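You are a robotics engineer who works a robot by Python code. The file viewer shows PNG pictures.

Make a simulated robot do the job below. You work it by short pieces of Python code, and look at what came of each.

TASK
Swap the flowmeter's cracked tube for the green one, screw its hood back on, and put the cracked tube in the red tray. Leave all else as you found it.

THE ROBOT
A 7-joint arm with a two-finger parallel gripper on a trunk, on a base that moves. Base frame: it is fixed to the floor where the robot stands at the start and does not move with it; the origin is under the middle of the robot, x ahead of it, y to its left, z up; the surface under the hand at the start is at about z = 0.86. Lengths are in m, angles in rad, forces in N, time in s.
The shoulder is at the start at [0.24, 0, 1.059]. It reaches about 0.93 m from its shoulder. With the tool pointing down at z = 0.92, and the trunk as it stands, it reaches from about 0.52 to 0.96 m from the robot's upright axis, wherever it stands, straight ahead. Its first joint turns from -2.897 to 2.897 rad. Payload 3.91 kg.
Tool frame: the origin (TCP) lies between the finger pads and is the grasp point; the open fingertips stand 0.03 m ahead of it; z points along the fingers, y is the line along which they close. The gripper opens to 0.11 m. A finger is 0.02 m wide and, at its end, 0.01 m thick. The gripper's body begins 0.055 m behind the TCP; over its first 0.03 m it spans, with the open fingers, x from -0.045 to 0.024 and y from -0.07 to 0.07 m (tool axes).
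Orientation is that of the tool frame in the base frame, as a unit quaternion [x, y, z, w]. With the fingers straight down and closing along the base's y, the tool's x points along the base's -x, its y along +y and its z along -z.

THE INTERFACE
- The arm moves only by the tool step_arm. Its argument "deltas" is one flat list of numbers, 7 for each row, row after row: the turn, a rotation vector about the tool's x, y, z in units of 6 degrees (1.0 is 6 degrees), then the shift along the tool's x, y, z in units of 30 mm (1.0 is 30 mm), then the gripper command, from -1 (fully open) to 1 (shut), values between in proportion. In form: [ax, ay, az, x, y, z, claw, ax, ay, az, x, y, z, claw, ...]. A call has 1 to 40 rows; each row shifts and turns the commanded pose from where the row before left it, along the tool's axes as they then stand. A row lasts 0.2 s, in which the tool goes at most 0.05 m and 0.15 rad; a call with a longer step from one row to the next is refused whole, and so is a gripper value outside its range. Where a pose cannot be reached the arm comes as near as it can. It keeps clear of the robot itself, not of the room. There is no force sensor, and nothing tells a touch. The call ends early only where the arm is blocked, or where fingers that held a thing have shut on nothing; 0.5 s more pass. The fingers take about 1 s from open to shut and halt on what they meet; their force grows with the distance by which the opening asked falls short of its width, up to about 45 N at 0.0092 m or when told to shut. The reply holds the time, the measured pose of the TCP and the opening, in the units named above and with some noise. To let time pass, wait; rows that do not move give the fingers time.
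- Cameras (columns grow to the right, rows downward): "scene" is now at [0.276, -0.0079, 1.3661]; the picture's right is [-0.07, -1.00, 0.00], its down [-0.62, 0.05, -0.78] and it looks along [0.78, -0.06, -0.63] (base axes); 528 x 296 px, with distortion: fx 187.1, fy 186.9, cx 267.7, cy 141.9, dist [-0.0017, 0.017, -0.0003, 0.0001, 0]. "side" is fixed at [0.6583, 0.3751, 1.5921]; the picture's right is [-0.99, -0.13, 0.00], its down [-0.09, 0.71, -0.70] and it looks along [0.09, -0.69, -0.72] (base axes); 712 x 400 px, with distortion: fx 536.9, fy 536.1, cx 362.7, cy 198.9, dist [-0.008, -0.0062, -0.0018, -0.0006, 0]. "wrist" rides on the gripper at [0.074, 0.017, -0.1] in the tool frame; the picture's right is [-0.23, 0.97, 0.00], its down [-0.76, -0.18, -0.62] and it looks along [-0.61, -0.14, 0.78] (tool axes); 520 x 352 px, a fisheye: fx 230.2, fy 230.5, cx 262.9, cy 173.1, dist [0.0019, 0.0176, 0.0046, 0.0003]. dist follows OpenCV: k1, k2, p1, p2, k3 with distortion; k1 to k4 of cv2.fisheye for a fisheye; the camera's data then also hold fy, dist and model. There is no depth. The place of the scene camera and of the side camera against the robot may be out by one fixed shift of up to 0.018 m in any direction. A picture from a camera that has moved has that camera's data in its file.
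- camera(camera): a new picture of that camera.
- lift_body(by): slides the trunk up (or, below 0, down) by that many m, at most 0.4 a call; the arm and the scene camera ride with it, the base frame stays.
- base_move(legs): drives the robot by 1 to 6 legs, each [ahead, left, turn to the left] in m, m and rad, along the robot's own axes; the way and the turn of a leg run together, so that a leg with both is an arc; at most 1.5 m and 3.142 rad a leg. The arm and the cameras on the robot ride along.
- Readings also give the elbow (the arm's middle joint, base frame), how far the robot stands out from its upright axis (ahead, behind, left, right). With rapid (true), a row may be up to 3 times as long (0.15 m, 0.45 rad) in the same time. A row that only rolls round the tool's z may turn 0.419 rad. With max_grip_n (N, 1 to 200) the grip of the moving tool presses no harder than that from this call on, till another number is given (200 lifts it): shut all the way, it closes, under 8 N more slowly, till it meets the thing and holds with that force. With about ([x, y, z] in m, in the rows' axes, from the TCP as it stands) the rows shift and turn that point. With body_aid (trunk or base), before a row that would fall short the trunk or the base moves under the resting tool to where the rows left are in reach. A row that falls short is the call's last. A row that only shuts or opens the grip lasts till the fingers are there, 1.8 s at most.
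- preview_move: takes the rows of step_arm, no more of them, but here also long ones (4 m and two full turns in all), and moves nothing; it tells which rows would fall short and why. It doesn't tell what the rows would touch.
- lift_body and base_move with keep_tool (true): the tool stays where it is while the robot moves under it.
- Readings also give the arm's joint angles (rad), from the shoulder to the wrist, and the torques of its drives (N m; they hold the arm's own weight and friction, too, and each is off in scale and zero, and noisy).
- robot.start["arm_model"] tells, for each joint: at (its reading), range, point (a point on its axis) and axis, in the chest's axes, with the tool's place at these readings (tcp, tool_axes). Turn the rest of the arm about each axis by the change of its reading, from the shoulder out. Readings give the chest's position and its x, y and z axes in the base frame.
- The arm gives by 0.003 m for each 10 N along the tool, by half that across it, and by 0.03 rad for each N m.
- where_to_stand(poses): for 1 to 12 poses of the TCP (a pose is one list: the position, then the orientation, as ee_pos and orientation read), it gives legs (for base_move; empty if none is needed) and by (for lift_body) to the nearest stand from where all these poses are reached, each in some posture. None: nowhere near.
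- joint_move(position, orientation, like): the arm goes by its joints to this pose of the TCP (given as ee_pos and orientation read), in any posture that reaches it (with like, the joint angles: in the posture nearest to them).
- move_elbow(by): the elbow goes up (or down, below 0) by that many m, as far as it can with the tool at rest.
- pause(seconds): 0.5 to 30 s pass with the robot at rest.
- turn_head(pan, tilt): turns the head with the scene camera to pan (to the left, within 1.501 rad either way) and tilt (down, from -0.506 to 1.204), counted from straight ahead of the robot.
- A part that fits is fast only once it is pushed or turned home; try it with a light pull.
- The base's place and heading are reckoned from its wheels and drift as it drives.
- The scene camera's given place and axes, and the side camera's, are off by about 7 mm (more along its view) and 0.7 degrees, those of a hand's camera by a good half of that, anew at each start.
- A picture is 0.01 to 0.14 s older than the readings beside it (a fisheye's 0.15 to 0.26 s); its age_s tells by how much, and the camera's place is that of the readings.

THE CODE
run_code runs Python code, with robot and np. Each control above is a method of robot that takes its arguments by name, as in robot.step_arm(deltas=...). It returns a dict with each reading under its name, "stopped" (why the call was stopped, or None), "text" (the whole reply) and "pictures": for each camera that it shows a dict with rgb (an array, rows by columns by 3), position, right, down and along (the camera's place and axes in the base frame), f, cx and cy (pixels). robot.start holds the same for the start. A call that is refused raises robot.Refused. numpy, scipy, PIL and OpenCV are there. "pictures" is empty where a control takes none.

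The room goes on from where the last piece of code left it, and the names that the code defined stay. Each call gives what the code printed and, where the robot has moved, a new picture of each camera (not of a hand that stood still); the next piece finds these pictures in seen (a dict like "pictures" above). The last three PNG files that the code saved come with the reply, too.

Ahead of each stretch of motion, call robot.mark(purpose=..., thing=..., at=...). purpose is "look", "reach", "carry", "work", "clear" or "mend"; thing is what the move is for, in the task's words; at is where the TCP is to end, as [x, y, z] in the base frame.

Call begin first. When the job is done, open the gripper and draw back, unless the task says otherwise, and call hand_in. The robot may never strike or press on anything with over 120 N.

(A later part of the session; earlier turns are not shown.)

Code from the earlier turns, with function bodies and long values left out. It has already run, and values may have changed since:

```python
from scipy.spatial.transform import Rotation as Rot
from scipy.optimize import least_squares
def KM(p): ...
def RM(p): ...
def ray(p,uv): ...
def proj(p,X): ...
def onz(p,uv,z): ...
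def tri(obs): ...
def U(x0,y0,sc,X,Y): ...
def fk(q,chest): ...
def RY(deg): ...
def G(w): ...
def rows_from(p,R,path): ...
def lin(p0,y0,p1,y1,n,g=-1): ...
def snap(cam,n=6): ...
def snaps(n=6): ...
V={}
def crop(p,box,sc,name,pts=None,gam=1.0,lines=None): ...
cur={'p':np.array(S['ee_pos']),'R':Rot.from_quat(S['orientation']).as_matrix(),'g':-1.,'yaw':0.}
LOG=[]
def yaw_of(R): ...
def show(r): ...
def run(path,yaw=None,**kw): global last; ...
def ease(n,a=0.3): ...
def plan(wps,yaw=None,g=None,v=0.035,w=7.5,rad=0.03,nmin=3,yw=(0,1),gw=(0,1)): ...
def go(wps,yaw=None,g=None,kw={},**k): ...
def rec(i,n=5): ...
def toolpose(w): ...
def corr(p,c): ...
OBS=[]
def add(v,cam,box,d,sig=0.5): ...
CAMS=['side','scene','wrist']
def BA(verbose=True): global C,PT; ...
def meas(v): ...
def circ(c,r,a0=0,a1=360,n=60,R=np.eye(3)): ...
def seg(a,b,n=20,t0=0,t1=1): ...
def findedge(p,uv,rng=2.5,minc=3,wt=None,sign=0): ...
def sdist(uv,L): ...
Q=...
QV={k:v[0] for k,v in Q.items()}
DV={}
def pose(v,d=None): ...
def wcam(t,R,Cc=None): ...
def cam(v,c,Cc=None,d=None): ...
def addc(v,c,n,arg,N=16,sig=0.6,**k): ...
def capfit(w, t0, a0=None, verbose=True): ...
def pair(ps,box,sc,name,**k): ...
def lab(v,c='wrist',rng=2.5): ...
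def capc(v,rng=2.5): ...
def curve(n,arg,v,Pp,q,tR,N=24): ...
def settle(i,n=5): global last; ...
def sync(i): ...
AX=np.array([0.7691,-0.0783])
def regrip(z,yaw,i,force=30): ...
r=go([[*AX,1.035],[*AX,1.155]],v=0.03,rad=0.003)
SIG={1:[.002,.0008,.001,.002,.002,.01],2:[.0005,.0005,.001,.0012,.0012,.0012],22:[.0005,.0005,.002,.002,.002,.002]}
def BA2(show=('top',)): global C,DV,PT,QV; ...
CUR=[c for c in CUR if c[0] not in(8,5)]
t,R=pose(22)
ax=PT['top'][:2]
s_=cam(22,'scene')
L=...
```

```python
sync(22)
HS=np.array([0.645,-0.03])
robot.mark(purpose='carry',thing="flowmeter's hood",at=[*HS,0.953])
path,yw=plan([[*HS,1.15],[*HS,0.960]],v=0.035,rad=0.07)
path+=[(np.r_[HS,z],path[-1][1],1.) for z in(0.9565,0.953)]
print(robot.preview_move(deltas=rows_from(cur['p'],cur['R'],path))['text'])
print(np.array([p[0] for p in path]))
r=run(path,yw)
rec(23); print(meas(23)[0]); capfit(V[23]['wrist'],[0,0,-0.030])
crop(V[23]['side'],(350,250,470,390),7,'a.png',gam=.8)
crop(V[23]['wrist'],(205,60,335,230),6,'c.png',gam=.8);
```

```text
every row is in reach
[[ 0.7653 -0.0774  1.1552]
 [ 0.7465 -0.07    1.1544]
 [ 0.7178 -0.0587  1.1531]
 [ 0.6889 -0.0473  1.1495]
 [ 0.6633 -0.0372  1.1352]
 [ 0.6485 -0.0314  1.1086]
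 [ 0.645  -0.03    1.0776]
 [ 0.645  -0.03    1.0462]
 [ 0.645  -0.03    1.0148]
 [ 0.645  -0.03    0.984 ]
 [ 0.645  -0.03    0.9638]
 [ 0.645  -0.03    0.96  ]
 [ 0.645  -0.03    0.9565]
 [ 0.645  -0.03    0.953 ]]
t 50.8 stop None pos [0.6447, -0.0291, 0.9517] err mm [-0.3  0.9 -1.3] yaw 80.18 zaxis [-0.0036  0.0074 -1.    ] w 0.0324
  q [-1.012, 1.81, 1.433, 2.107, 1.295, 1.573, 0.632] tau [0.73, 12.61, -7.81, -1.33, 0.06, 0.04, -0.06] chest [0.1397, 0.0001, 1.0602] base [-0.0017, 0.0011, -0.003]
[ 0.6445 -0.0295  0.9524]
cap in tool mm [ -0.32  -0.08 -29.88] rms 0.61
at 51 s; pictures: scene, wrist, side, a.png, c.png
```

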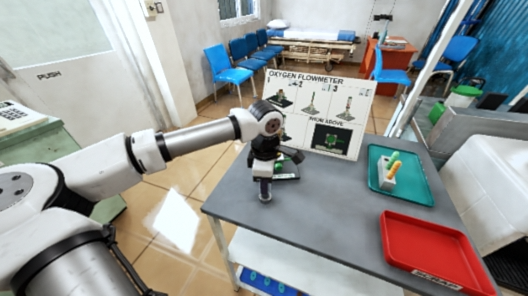

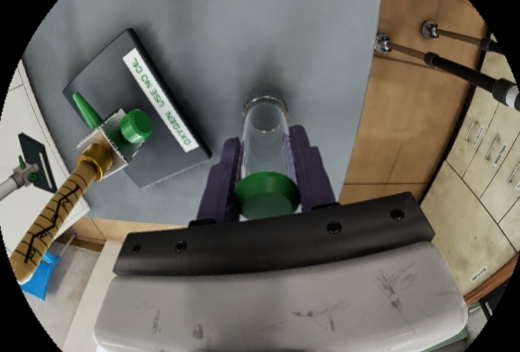

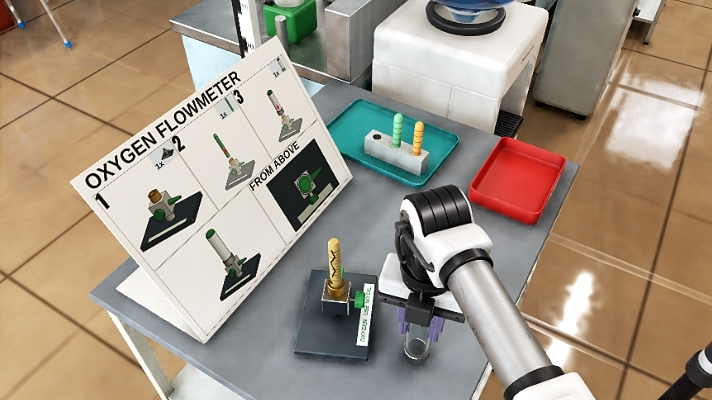

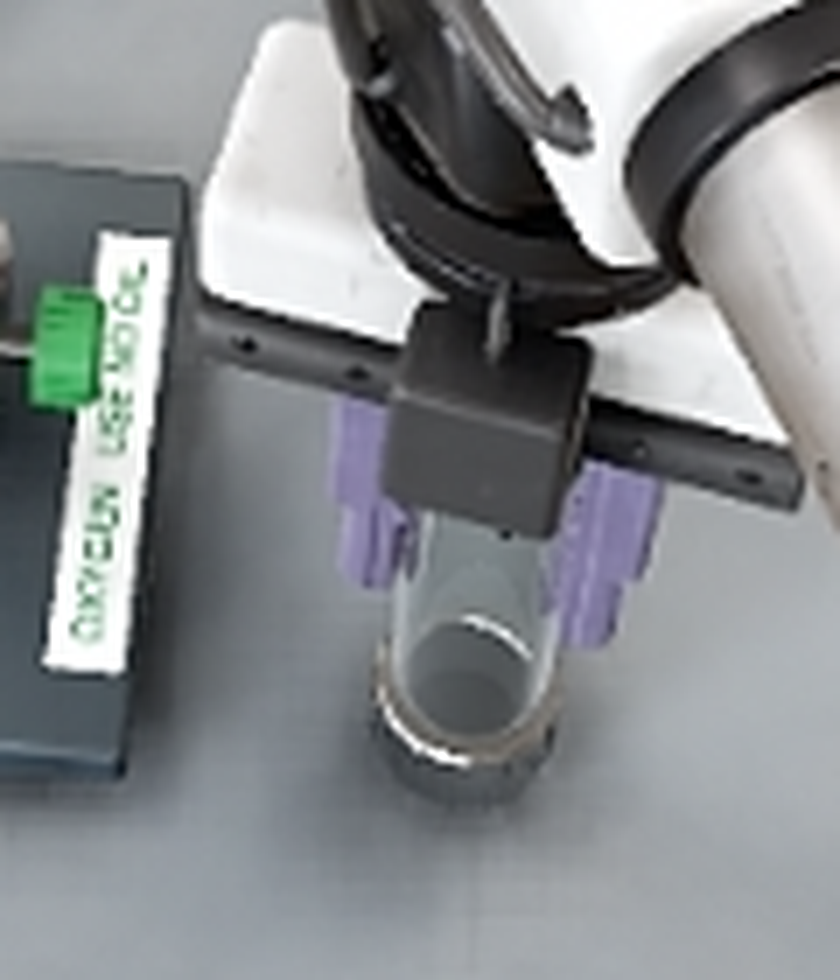

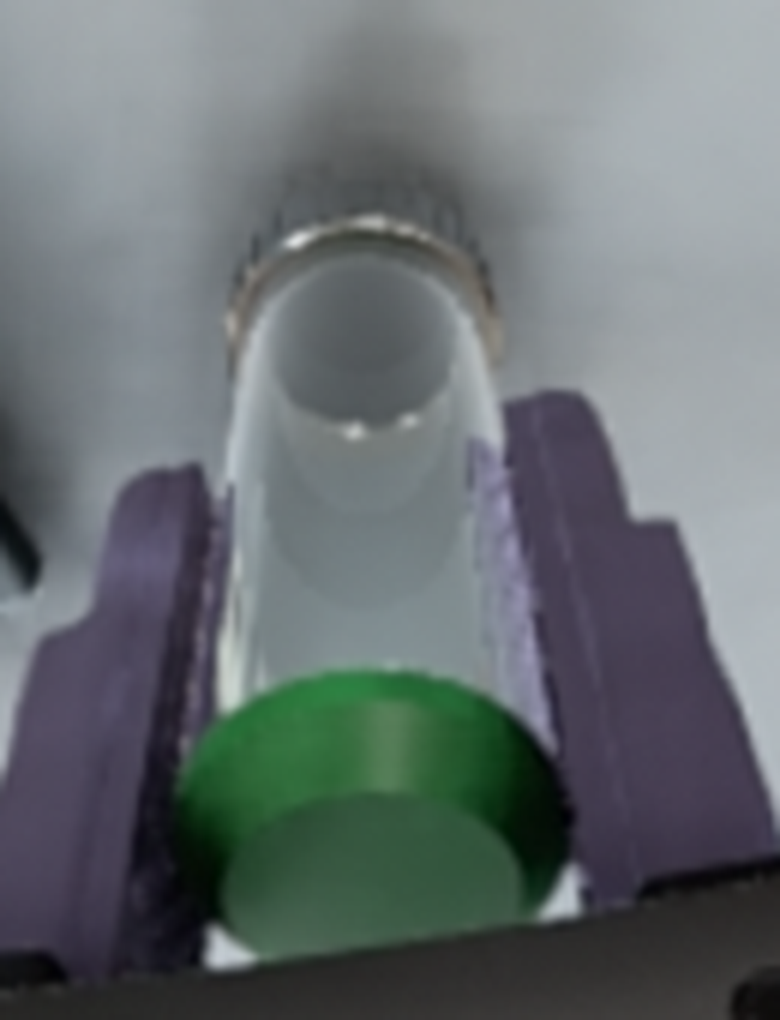

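```python
def jac(r):
    q=np.array(r['joint angles']); t,R=fk(q,r['chest position']); J=[]
    for i in range(7):
        d=np.zeros(7); d[i]=1e-5; t2,R2=fk(q+d,r['chest position']); J.append(np.r_[(t2-t),Rot.from_matrix(R2@R.T).as_rotvec()]/1e-5)
    return np.array(J).T
def dF(r,r0):
    # change of the force that the tool exerts, base frame
    J=jac(r); dt=np.array(r['joint torques'])-r0['joint torques']; s=np.array([.3,.35,.2,.2,.08,.08,.05])
    A=np.vstack([J.T/s[:,None],np.diag([1/30]*3+[1/.3]*3)]); return np.linalg.lstsq(A,np.r_[dt/s,np.zeros(6)],rcond=None)[0].round(2)
def mz(r): return (np.array(r['ee_pos'])+fk(r['joint angles'],r['chest position'])[0])/2
r0=LOG[-1]; sync(23)
for k in range(3):
    r=run([(cur['p']+[0,0,-0.002],RY(80),1.)]); f=dF(r,r0); print('   ',mz(r),f)
    if f[2]<-2.5: break
```

```text
t 51.5 stop None pos [0.6455, -0.0315, 0.9506] err mm [ 1.  -2.   0.2] yaw 80.18 zaxis [ 0.0054 -0.0033 -1.    ] w 0.0324
  q [-1.016, 1.805, 1.431, 2.11, 1.302, 1.562, 0.632] tau [0.85, 12.47, -7.1, -1.37, 0.11, 0.07, -0.07] chest [0.1396, 0.0001, 1.0603] base [-0.0017, 0.0011, -0.003]
    [ 0.6451 -0.0306  0.9513] [ 0.73 -0.21 -1.79  0.09  0.11  0.01]
t 51.9 stop None pos [0.6455, -0.0316, 0.9506] err mm [ 1.  -2.1  2.2] yaw 80.34 zaxis [ 0.0054 -0.0033 -1.    ] w 0.0324
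  q [-1.016, 1.805, 1.431, 2.11, 1.302, 1.562, 0.632] tau [1.15, 11.41, -5.5, -1.13, 0.19, -0.05, -0.17] chest [0.1394, 0.0001, 1.0603] base [-0.0017, 0.0011, -0.003]
    [ 0.645  -0.0307  0.9513] [ 1.58 -1.06 -6.7   0.18  0.15  0.11]
at 52 s; pictures: scene, wrist, side
```

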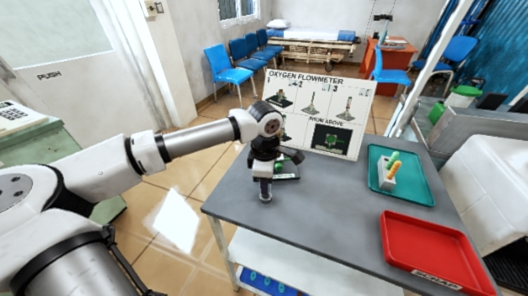

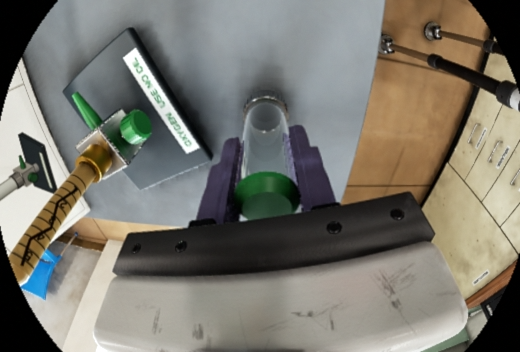

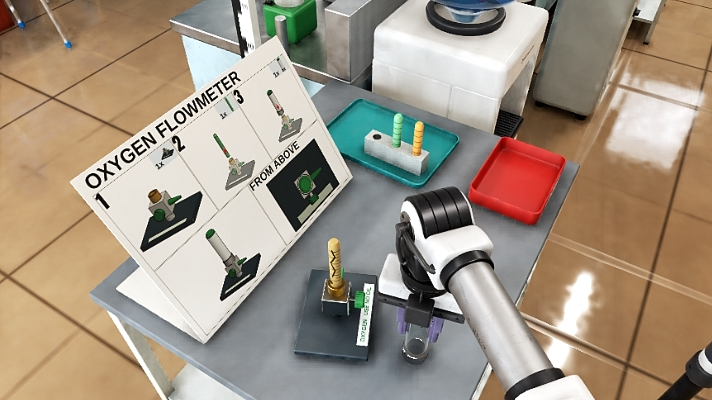

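```python
rec(24); print(meas(24)); HOODPOSE=meas(24)
add(24,'wrist',(0,0,1),{}); 
def RP(y,b): return RY(y)@Rot.from_euler('y',b,degrees=True).as_matrix()
cur['b']=0.
def plan2(wps,yaw,b,g=None,st=None,v=0.035,w=7.0,rad=0.03,yw=(0,1),gw=(0,1)):
    st=st or cur; g=st['g'] if g is None else g
    pts=[st['p']]+[np.array(x,float) for x in wps]; D=[pts[0]]
    for i in range(1,len(pts)-1):
        a,bb,c=pts[i-1],pts[i],pts[i+1]; la,lc=np.linalg.norm(a-bb),np.linalg.norm(c-bb)
        ra=min(rad,la*(.5 if i>1 else 1)); rc=min(rad,lc*(.5 if i<len(pts)-2 else 1))
        A=bb+(a-bb)/la*ra; Cc=bb+(c-bb)/lc*rc
        D+=[(1-t)**2*A+2*t*(1-t)*bb+t*t*Cc for t in np.linspace(0,1,15)]
    D=np.array(D+[pts[-1]]); L=np.r_[0,np.cumsum(np.linalg.norm(np.diff(D,axis=0),axis=1)+1e-9)]
    u=np.linspace(0,1,401); f=np.clip((u-yw[0])/(yw[1]-yw[0]),0,1)
    if yw!=(0,1): f=.5*f+.5*(3*f*f-2*f**3)
    ang=np.hypot(yaw-st['yaw'],b-st['b'])
    c=np.r_[0,np.cumsum(np.maximum(L[-1]*np.diff(u)/v,ang*np.diff(f)/w))]; m=c[-1]; n=max(3,int(np.ceil(m+min(m,2.5))))
    us=np.interp(ease(n,min(.5,2.5/n))*m,c,u); fs=np.interp(us,u,f)
    path=[(np.array([np.interp(a*L[-1],L,D[:,k]) for k in range(3)]),RP(st['yaw']+(yaw-st['yaw'])*ff,st['b']+(b-st['b'])*ff),st['g']+(g-st['g'])*float(np.clip((a-gw[0])/(gw[1]-gw[0]),0,1))) for a,ff in zip(us,fs)]
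    return path,{'p':path[-1][0],'R':path[-1][1],'g':g,'yaw':yaw,'b':b}
def go2(wps,yaw,b,g=None,kw={},extra=[],**k):
    path,st=plan2(wps,yaw,b,g,**k); path+=[(np.array(e,float),st['R'],st['g']) for e in extra]
    pv=robot.preview_move(deltas=rows_from(cur['p'],cur['R'],path))
    if 'every row' not in pv['text']: print('NOT MOVED',pv['text']); return None
    r=run(path,yaw,**kw); cur['b']=b; return r
# red tray rim corners
s0,n0,w0=cam(1,'side'),cam(0,'scene'),cam(0,'wrist')
rim=[tri([(s0,U(460,40,6,66,872)),(n0,U(355,130,7,212,566)),(w0,U(80,25,6,520,488))]),
     tri([(s0,U(460,40,6,268,580)),(n0,U(355,130,7,755,718)),(w0,U(80,25,6,113,455))]),
     tri([(s0,U(460,40,6,468,1040)),(n0,U(355,130,7,262,897)),(w0,U(80,25,6,530,110))])]
for x in rim: print(x)
print('floor corner',tri([(s0,U(460,40,6,262,653)),(n0,U(355,130,7,705,765)),(w0,U(80,25,6,158,412))]))
TC=(rim[1][0]+rim[2][0])/2; print('tray centre',TC)
gp=np.array([*AX,1.012]); Rg=RP(25,-50); tg=gp-0.022*Rg[:,2]
p1,s1=plan2([[*HS,1.05],tg-0.06*Rg[:,2],tg],25,-50,G(0.045),yw=(.28,.85),rad=.03)
p2,s2=plan2([tg+[0,0,.06],[0.50,-0.36,1.0],[0.48,-0.38,0.895]],67,40,st=s1,yw=(.1,.85))
print(len(p1),len(p2))
print(robot.preview_move(deltas=rows_from(cur['p'],cur['R'],p1[::2]+p1[-1:]+p2))['text'])
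crop(V[24]['wrist'],(0,10,240,300),5,'a.png',gam=.8);
```

```text
(array([ 0.6451, -0.0301,  0.9514]), array([[-0.1697, -0.9855,  0.0059],
       [-0.9855,  0.1696, -0.0042],
       [ 0.0031, -0.0065, -1.    ]]))
(array([ 0.5681, -0.3619,  0.8915]), [array([0.5, 1.4]), array([ 0. , -0.6]), array([-0.7,  0.4])])
(array([ 0.5005, -0.5196,  0.8902]), [array([ 0.3, -0.2]), array([0.2, 0.4]), array([0.3, 0.4])])
(array([ 0.4506, -0.3092,  0.892 ]), [array([1. , 0.5]), array([-0.6, -0. ]), array([-0.7,  1. ])])
floor corner (array([ 0.4967, -0.5158,  0.8611]), [array([ 0.6, -0.1]), array([-0.2,  0.6]), array([0. , 0.9])])
tray centre [ 0.4756 -0.4144  0.8911]
17 21
every row is in reach
at 52 s; pictures: scene, wrist, side, a.png
```

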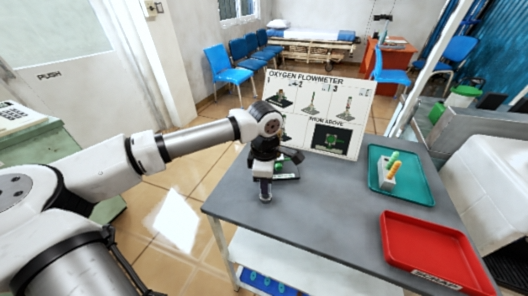

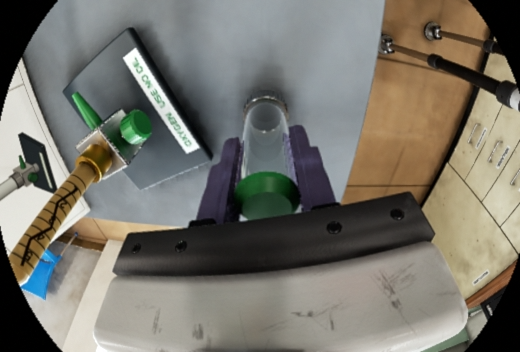

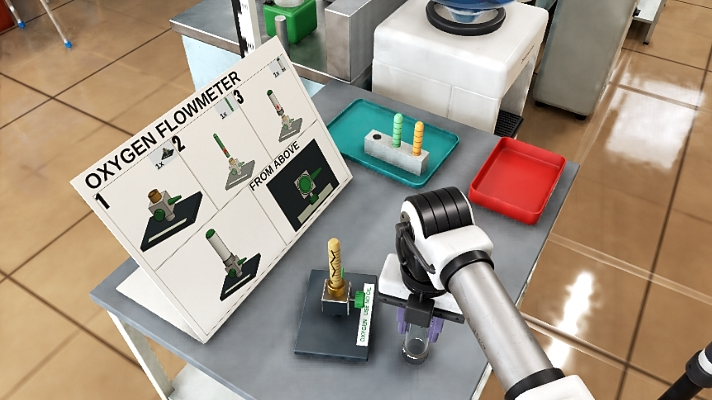

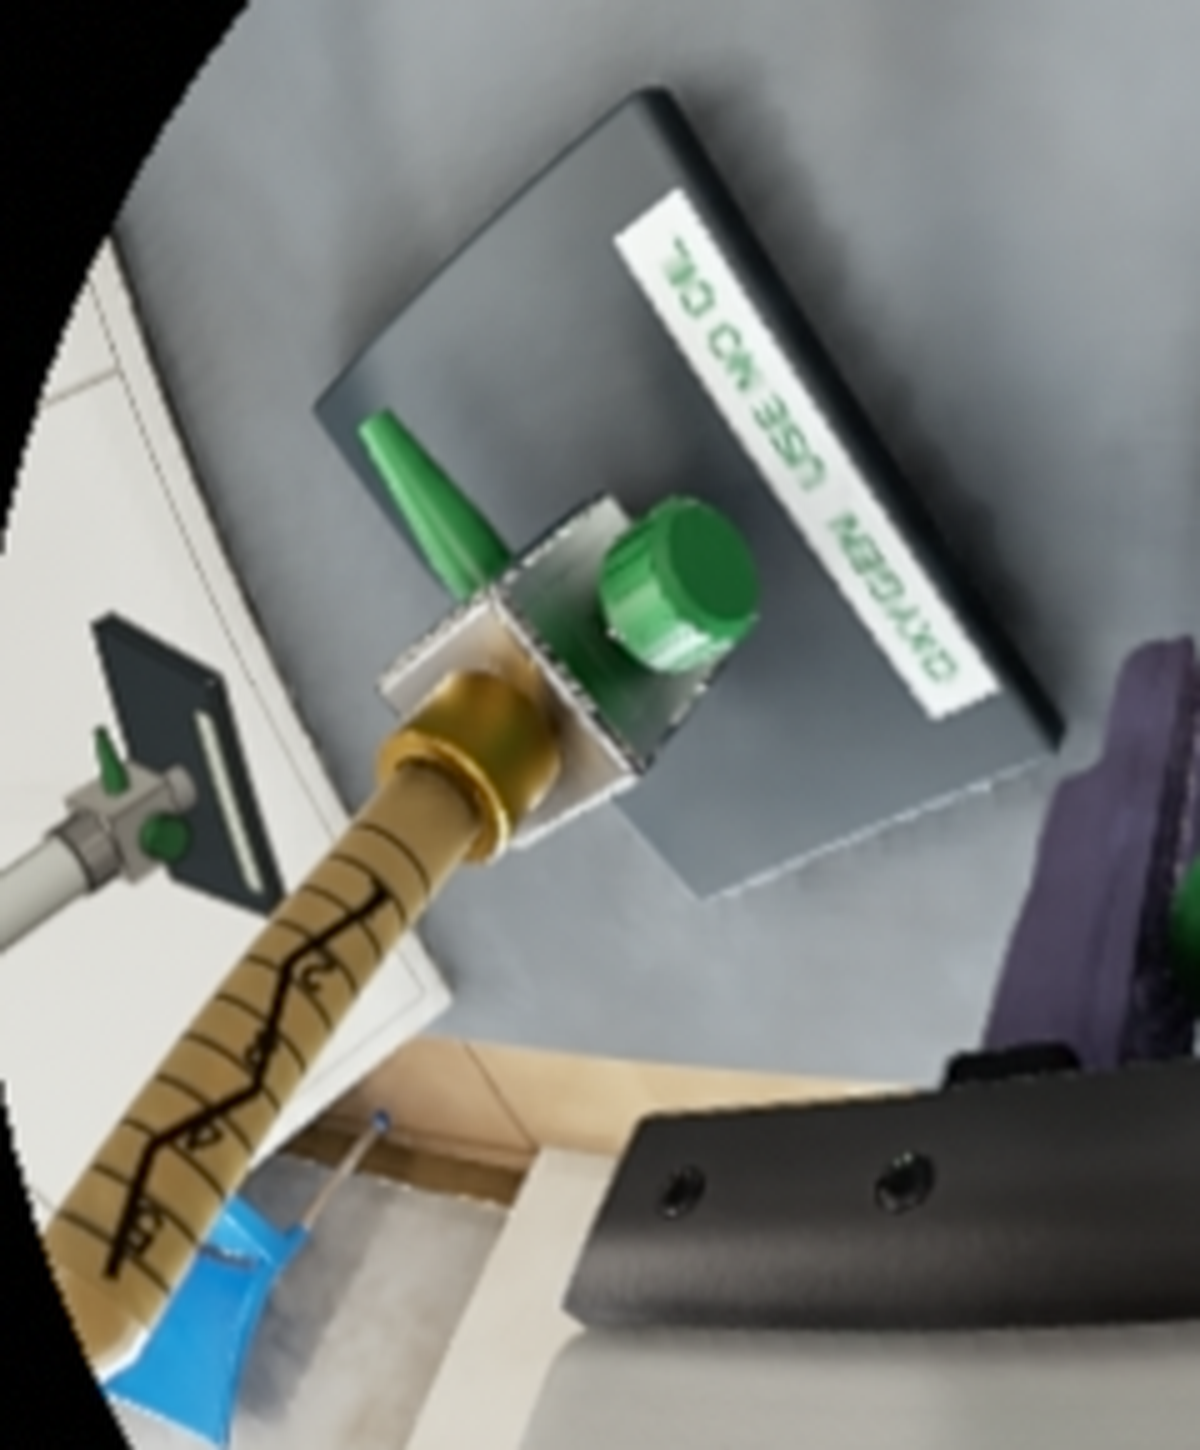

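```python
robot.mark(purpose='clear',thing="flowmeter's hood",at=[*HS,1.03])
p=cur['p']+[0,0,0.0025]
r=run([(p,cur['R'],1.),(p,cur['R'],G(0.056))])
rec(25,3); sync(25); capfit(V[25]['wrist'],[0,0,-0.030])
robot.mark(purpose='reach',thing="cracked tube",at=list(tg))
r=go2([[*HS,1.05],tg-0.06*Rg[:,2],tg],25,-50,G(0.04),yw=(.28,.85),gw=(.4,.8),rad=.03,extra=[tg])
if r:
    rec(26); print(meas(26),tg)
    w=cam(26,'wrist'); L=[proj(w,circ([*AX,z],.0085)) for z in(.95,1.012,1.035)]
    crop(V[26]['wrist'],(170,0,370,230),6,'a.png',gam=.8,lines=L)
    crop(V[26]['side'],(290,190,420,330),8,'b.png',gam=.8)
```

```text
t 52.8 stop None pos [0.6453, -0.0295, 0.9508] err mm [ 0.8 -0.  -0.1] yaw 80.34 zaxis [ 0.0054 -0.0033 -1.    ] w 0.0566
  q [-1.018, 1.805, 1.431, 2.11, 1.302, 1.564, 0.634] tau [0.74, 13.08, -7.45, -1.53, 0.05, 0.04, -0.11] chest [0.1396, 0.0001, 1.0602] base [-0.0017, 0.0011, -0.003]
cap in tool mm [  0.53  -0.55 -30.22] rms 0.54
t 56.5 stop None pos [0.7552, -0.0854, 1.025] err mm [ 1.4  0.  -1.1] yaw 24.61 zaxis [ 0.6969  0.319  -0.6424] w 0.0396
  q [-0.723, 1.946, 1.501, 2.121, 2.058, 1.67, 1.307] tau [0.32, 12.68, -7.63, -2.07, 0.8, 0.23, -0.12] chest [0.1393, 0.0008, 1.058] base [-0.0017, 0.0011, -0.003]
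(array([ 0.7546, -0.0853,  1.025 ]), array([[-0.5835, -0.4173,  0.6967],
       [-0.2673,  0.9088,  0.3204],
       [-0.7669,  0.0008, -0.6418]])) [ 0.7538 -0.0854  1.0261]
at 57 s; pictures: scene, wrist, side, a.png, b.png
```

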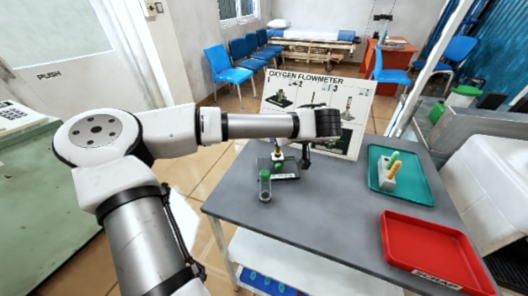

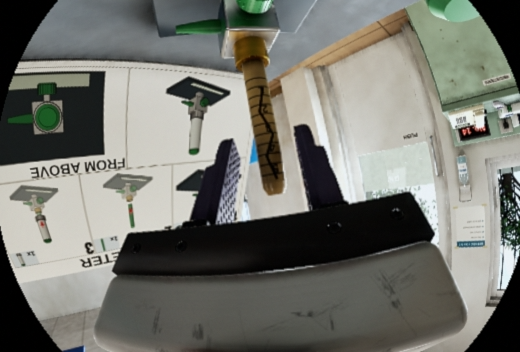

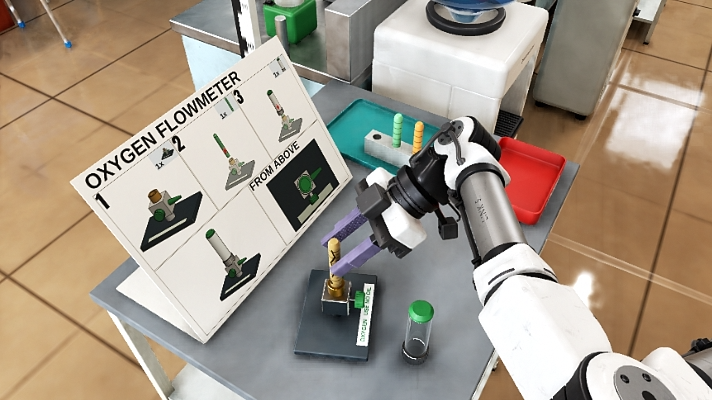

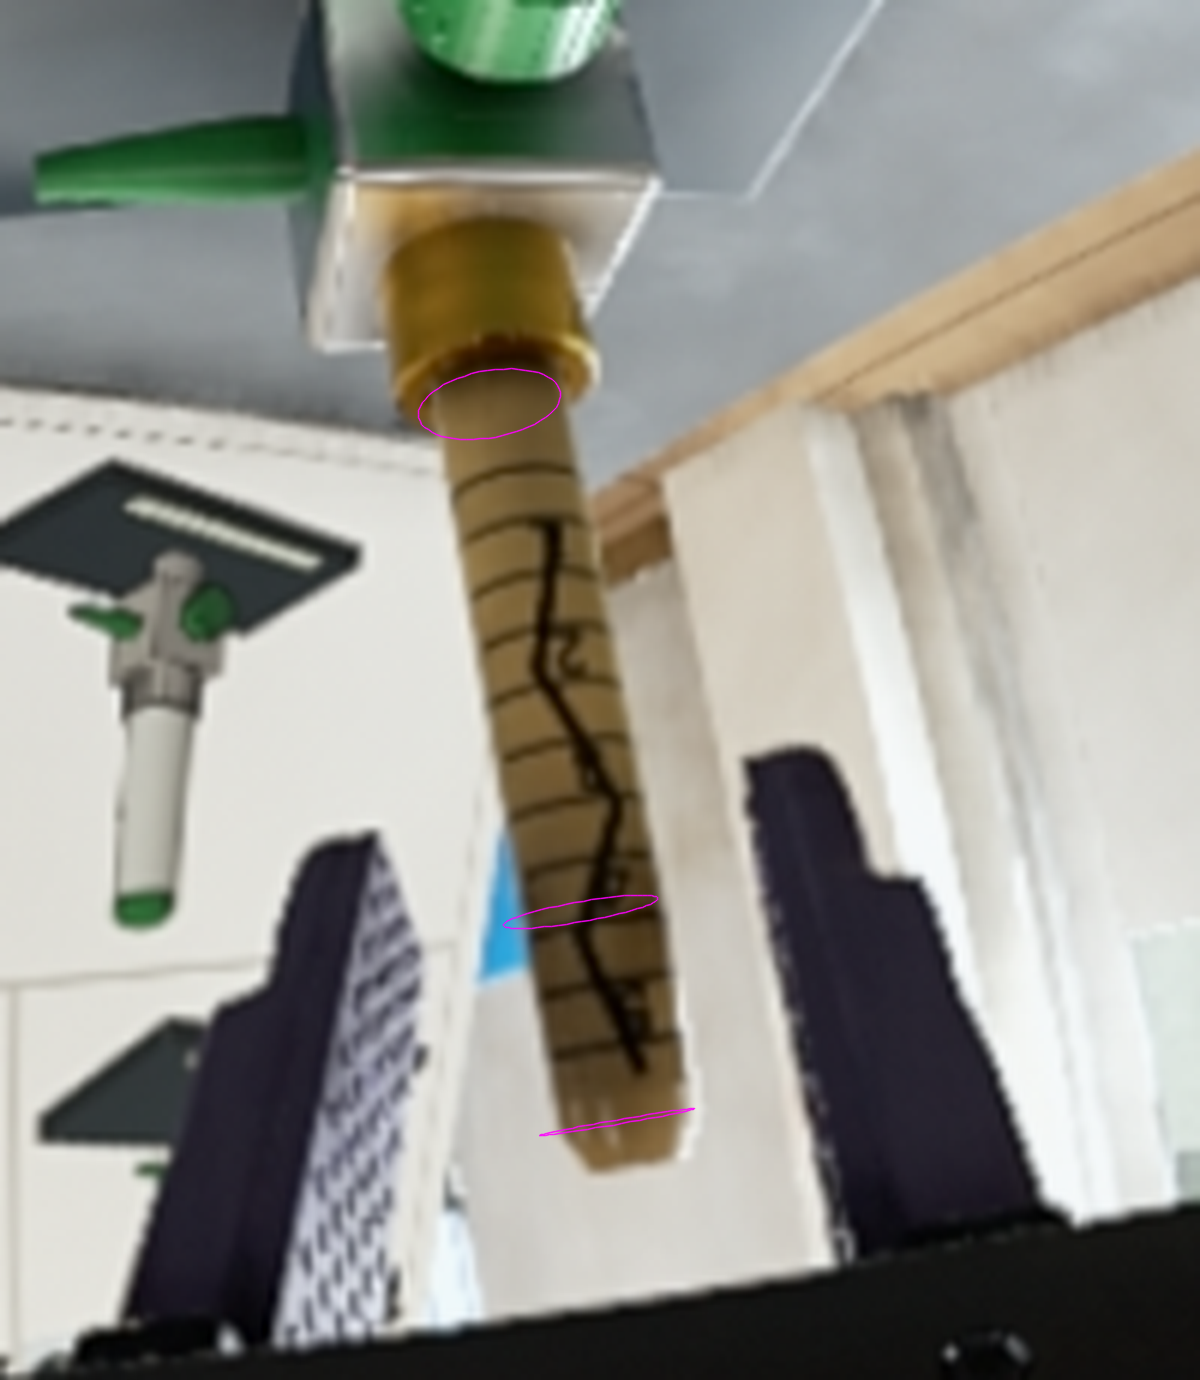

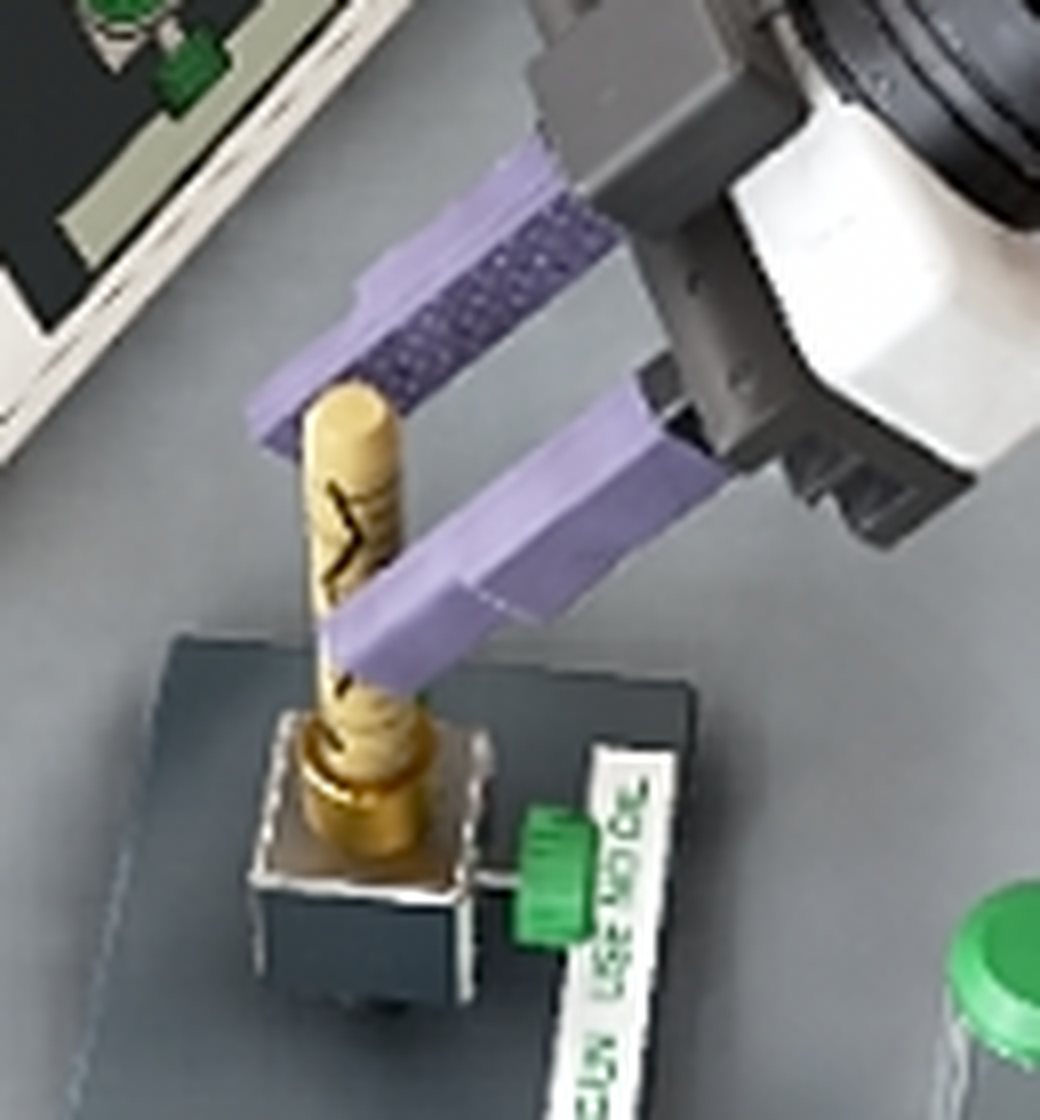

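```python
t,R=meas(26); w=cam(26,'wrist')
def near_axis(w,uv,xy):
    d=ray(w,uv); s=((np.array(xy)-w['position'][:2])@d[:2])/(d[:2]@d[:2]); return w['position']+s*d
X=near_axis(w,U(170,0,6,596,912),AX); e=R.T@(X-t); print(X,e)
print('tube top',near_axis(w,U(170,0,6,632,1167),AX),'boss top',near_axis(w,U(170,0,6,497,383),AX))
sync(26); p=t+R[:,1]*e[1]
robot.mark(purpose='reach',thing="cracked tube",at=list(p))
r=run([(p,R,G(0.026)),(p,R,1.)],max_grip_n=18); r0=LOG[-1]
rec(27,3); print(meas(27)[0])
robot.mark(purpose='work',thing="cracked tube",at=list(p+[0,0,.05]))
r=run([(p+[0,0,z],R,1.) for z in(.002,.004,.006)]); print(dF(r,r0))
rec(28,3); print(meas(28)[0])
pair([V[27]['wrist'],V[28]['wrist']],(200,0,340,230),5,'a.png',gam=.8)
```

```text
[ 0.7685 -0.0767  1.0123] [-0.0007  0.002   0.0206]
tube top [ 0.7688 -0.0775  1.0401] boss top [ 0.7687 -0.077   0.9472]
t 58.5 stop None pos [0.7536, -0.0844, 1.0256] err mm [-0.2 -0.9  0.6] yaw 24.40 zaxis [ 0.6957  0.3178 -0.6442] w 0.0148
  q [-0.728, 1.946, 1.497, 2.122, 2.051, 1.667, 1.312] tau [1.02, 12.85, -7.32, -2.38, 0.61, 0.58, -0.06] chest [0.1394, 0.0008, 1.058] base [-0.0017, 0.0011, -0.003]
[ 0.7538 -0.0841  1.025 ]
t 59.4 stop None pos [0.7549, -0.084, 1.0301] err mm [ 1.1 -0.5 -0.9] yaw 24.35 zaxis [ 0.6941  0.3173 -0.6462] w 0.0147
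  q [-0.73, 1.953, 1.485, 2.117, 2.04, 1.67, 1.321] tau [0.41, 13.61, -7.28, -2.41, 0.76, 0.48, -0.08] chest [0.1393, 0.0008, 1.058] base [-0.0017, 0.0011, -0.003]
[ 0.07  1.15  0.09 -0.16 -0.14 -0.21]
[ 0.7538 -0.0843  1.0306]
at 59 s; pictures: scene, wrist, side, a.png
```

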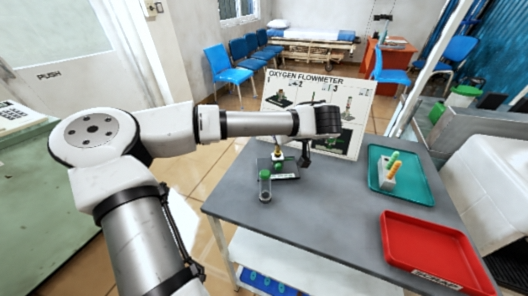

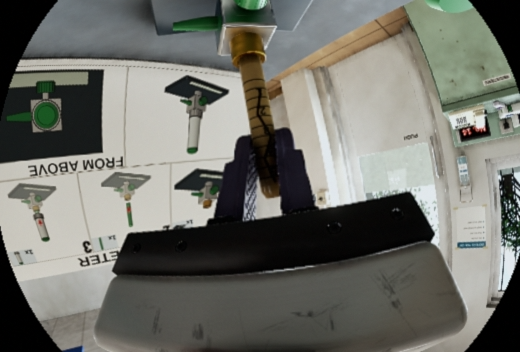

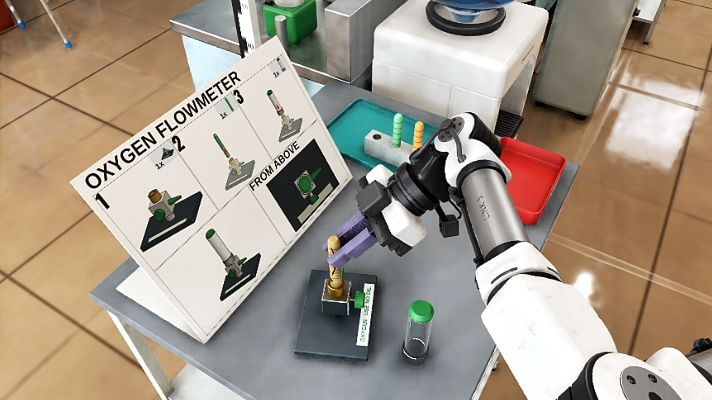

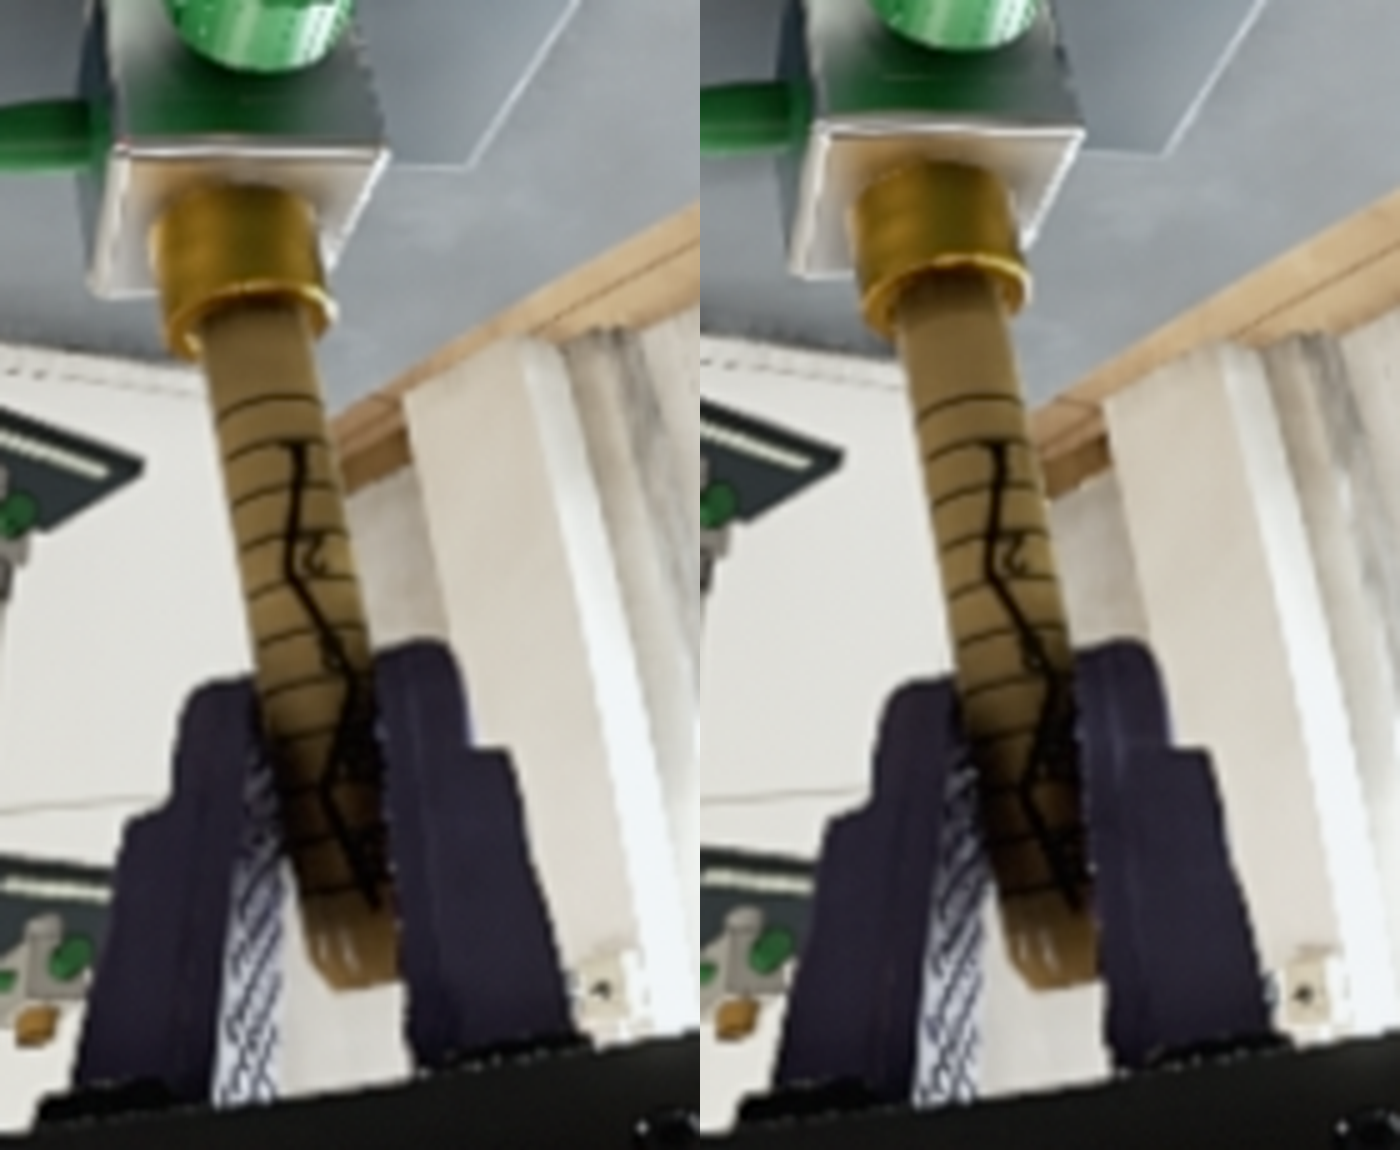

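```python
robot.mark(purpose='carry',thing="cracked tube",at=list(p+[0,0,.05]))
r=run([(p+[0,0,z],R,1.) for z in(.012,.025,.04,.048,.05)])
rec(29,5); print(meas(29)[0])
crop(V[29]['wrist'],(200,0,340,230),6,'a.png',gam=.8)
crop(V[29]['side'],(300,200,380,325),10,'b.png',gam=.8);
```

```text
t 60.8 stop None pos [0.7522, -0.0828, 1.0751] err mm [-1.6  0.7  0.1] yaw 24.42 zaxis [ 0.6919  0.3196 -0.6474] w 0.0147
  q [-0.749, 2.005, 1.4, 2.075, 1.96, 1.688, 1.386] tau [0.54, 12.98, -7.43, -2.9, 0.76, 0.24, -0.15] chest [0.1393, 0.0008, 1.058] base [-0.0017, 0.0011, -0.003]
[ 0.7525 -0.083   1.0746]
at 61 s; pictures: scene, wrist, side, a.png, b.png
```

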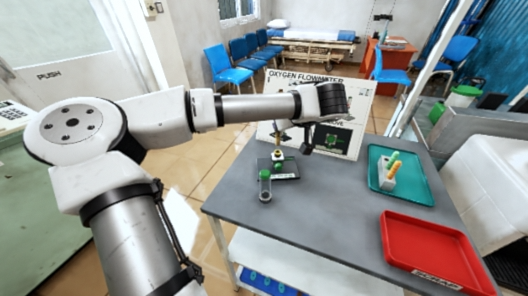

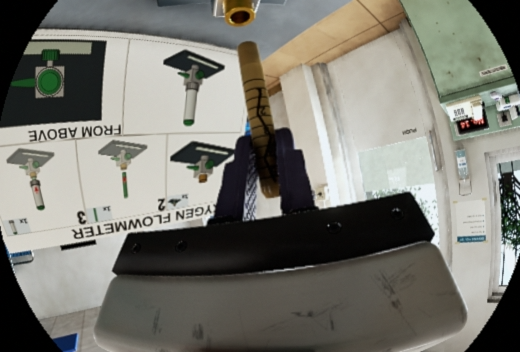

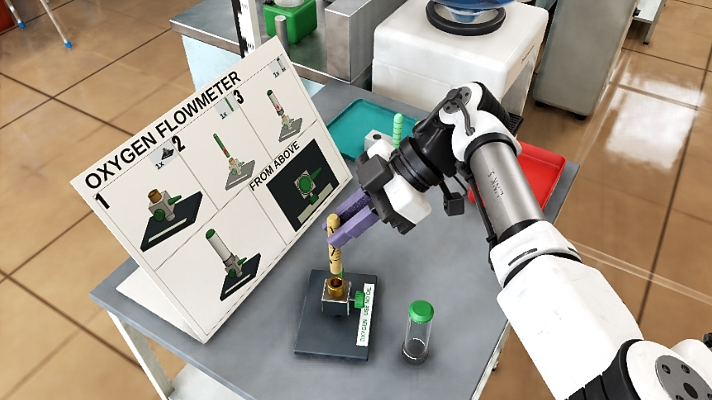

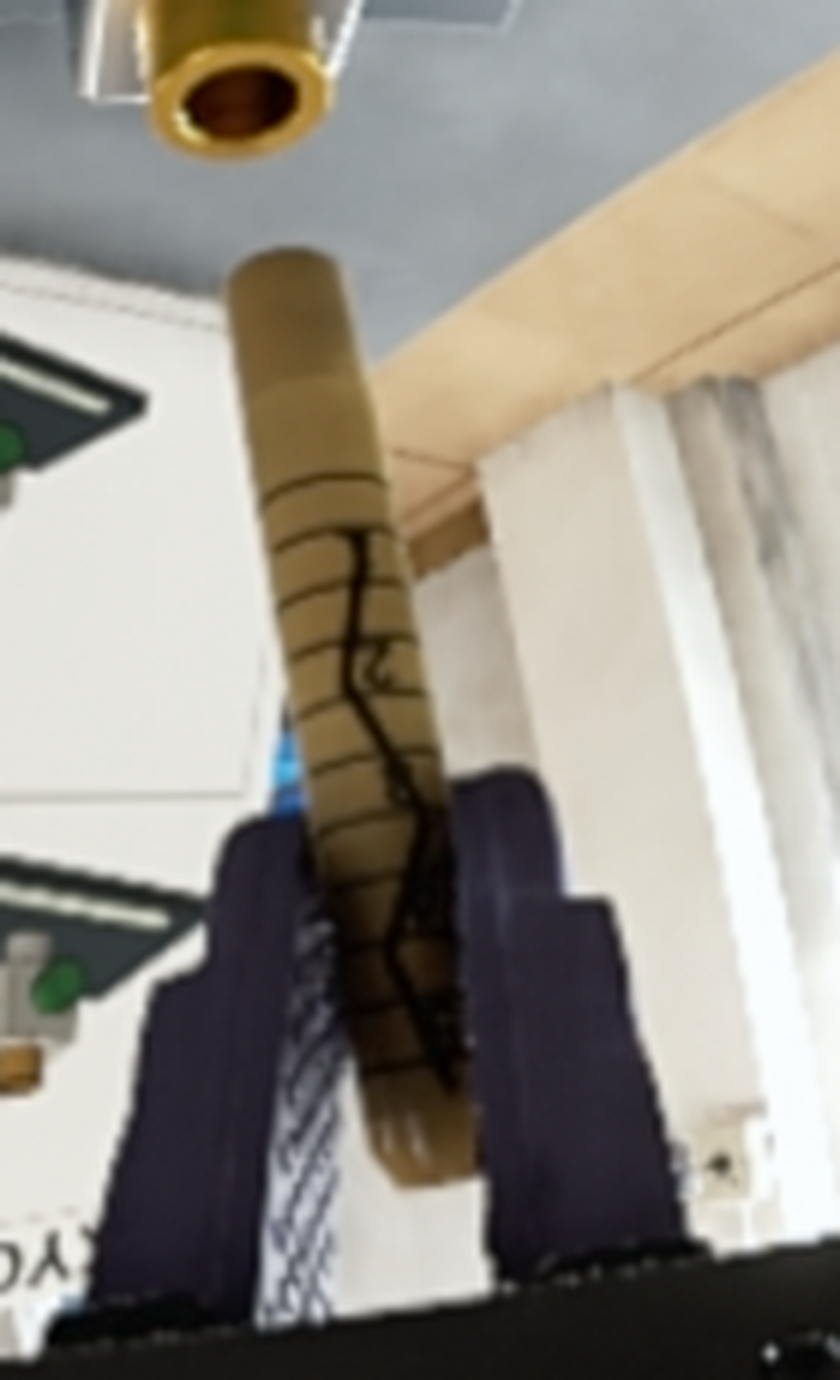

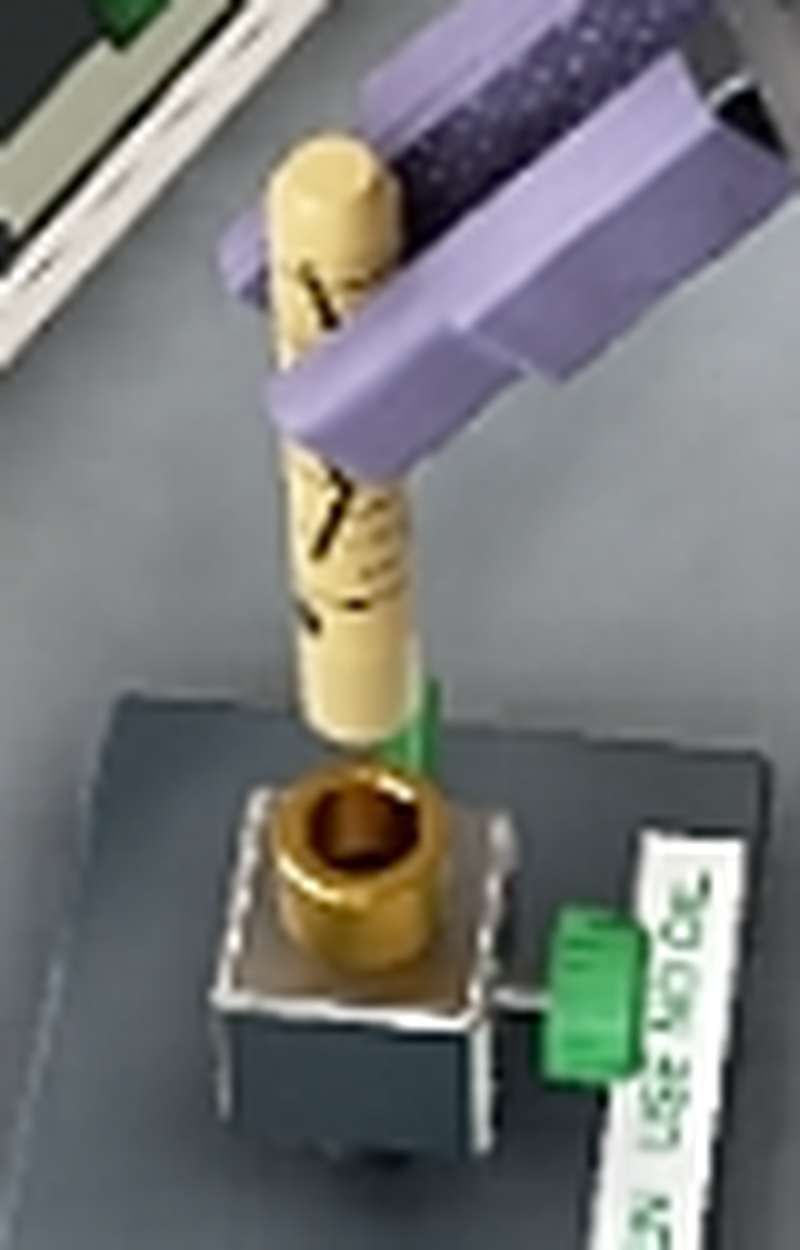

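```python
t27,R27=meas(27); tb=[R27.T@(np.array([.7687,-.0772,z])-t27) for z in(.928,1.040)]
t,R=meas(29); w=cam(29,'wrist'); xy=(t+R@tb[0])[:2]; dcam=(w['position'][:2]-xy); dcam/=np.linalg.norm(dcam)
zb=near_axis(w,U(200,0,6,283,245),xy+.007*dcam)[2]; print('tube bottom seated z',zb-(t[2]-t27[2]))
Rr=RP(66,36.5); ctr=(tb[0]+tb[1])/2
pr=np.r_[TC[:2],0]-Rr@ctr; pr[2]=0.8645-(Rr@[-.01,0,.03])[2]
print(pr,[pr+Rr@x for x in tb],pr+Rr@[-.045,0,-.055])
sync(29)
robot.mark(purpose='carry',thing="cracked tube",at=list(pr))
r=go2([[pr[0],pr[1],1.04],pr+[0,0,.008]],66,36.5,yw=(.05,.8),rad=.08,v=.04,extra=[pr+[0,0,.004]])
if r:
    rec(30,5); t,R=meas(30); print(t,[t+R@x for x in tb],t+R@[-.01,0,.03])
    crop(V[30]['wrist'],(140,0,400,230),4,'a.png',gam=.8)
    crop(V[30]['side'],(440,100,600,240),7,'b.png',gam=.8)
    crop(V[30]['scene'],(360,170,510,296),7,'c.png',gam=.8)
```

```text
tube bottom seated z 0.9301800901805823
[ 0.4918 -0.378   0.8946] [array([ 0.4529, -0.4655,  0.8718]), array([ 0.4982, -0.3633,  0.8791])] [ 0.5198 -0.3151  0.912 ]
t 65.4 stop None pos [0.4925, -0.3815, 0.8987] err mm [ 0.7 -3.5  0.1] yaw 65.46 zaxis [-0.2354 -0.5434 -0.8058] w 0.0147
  q [-0.344, 1.491, 1.513, 2.152, 1.489, 1.038, 0.216] tau [0.72, 12.45, -8.07, 0.89, -0.14, -0.54, -0.1] chest [0.1393, 0.0008, 1.0578] base [-0.0017, 0.0011, -0.003]
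[ 0.4926 -0.3807  0.8984] [array([ 0.4538, -0.4681,  0.8754]), array([ 0.4992, -0.366 ,  0.883 ])] [ 0.4889 -0.3897  0.8683]
at 65 s; pictures: scene, wrist, side, a.png, b.png, c.png
```

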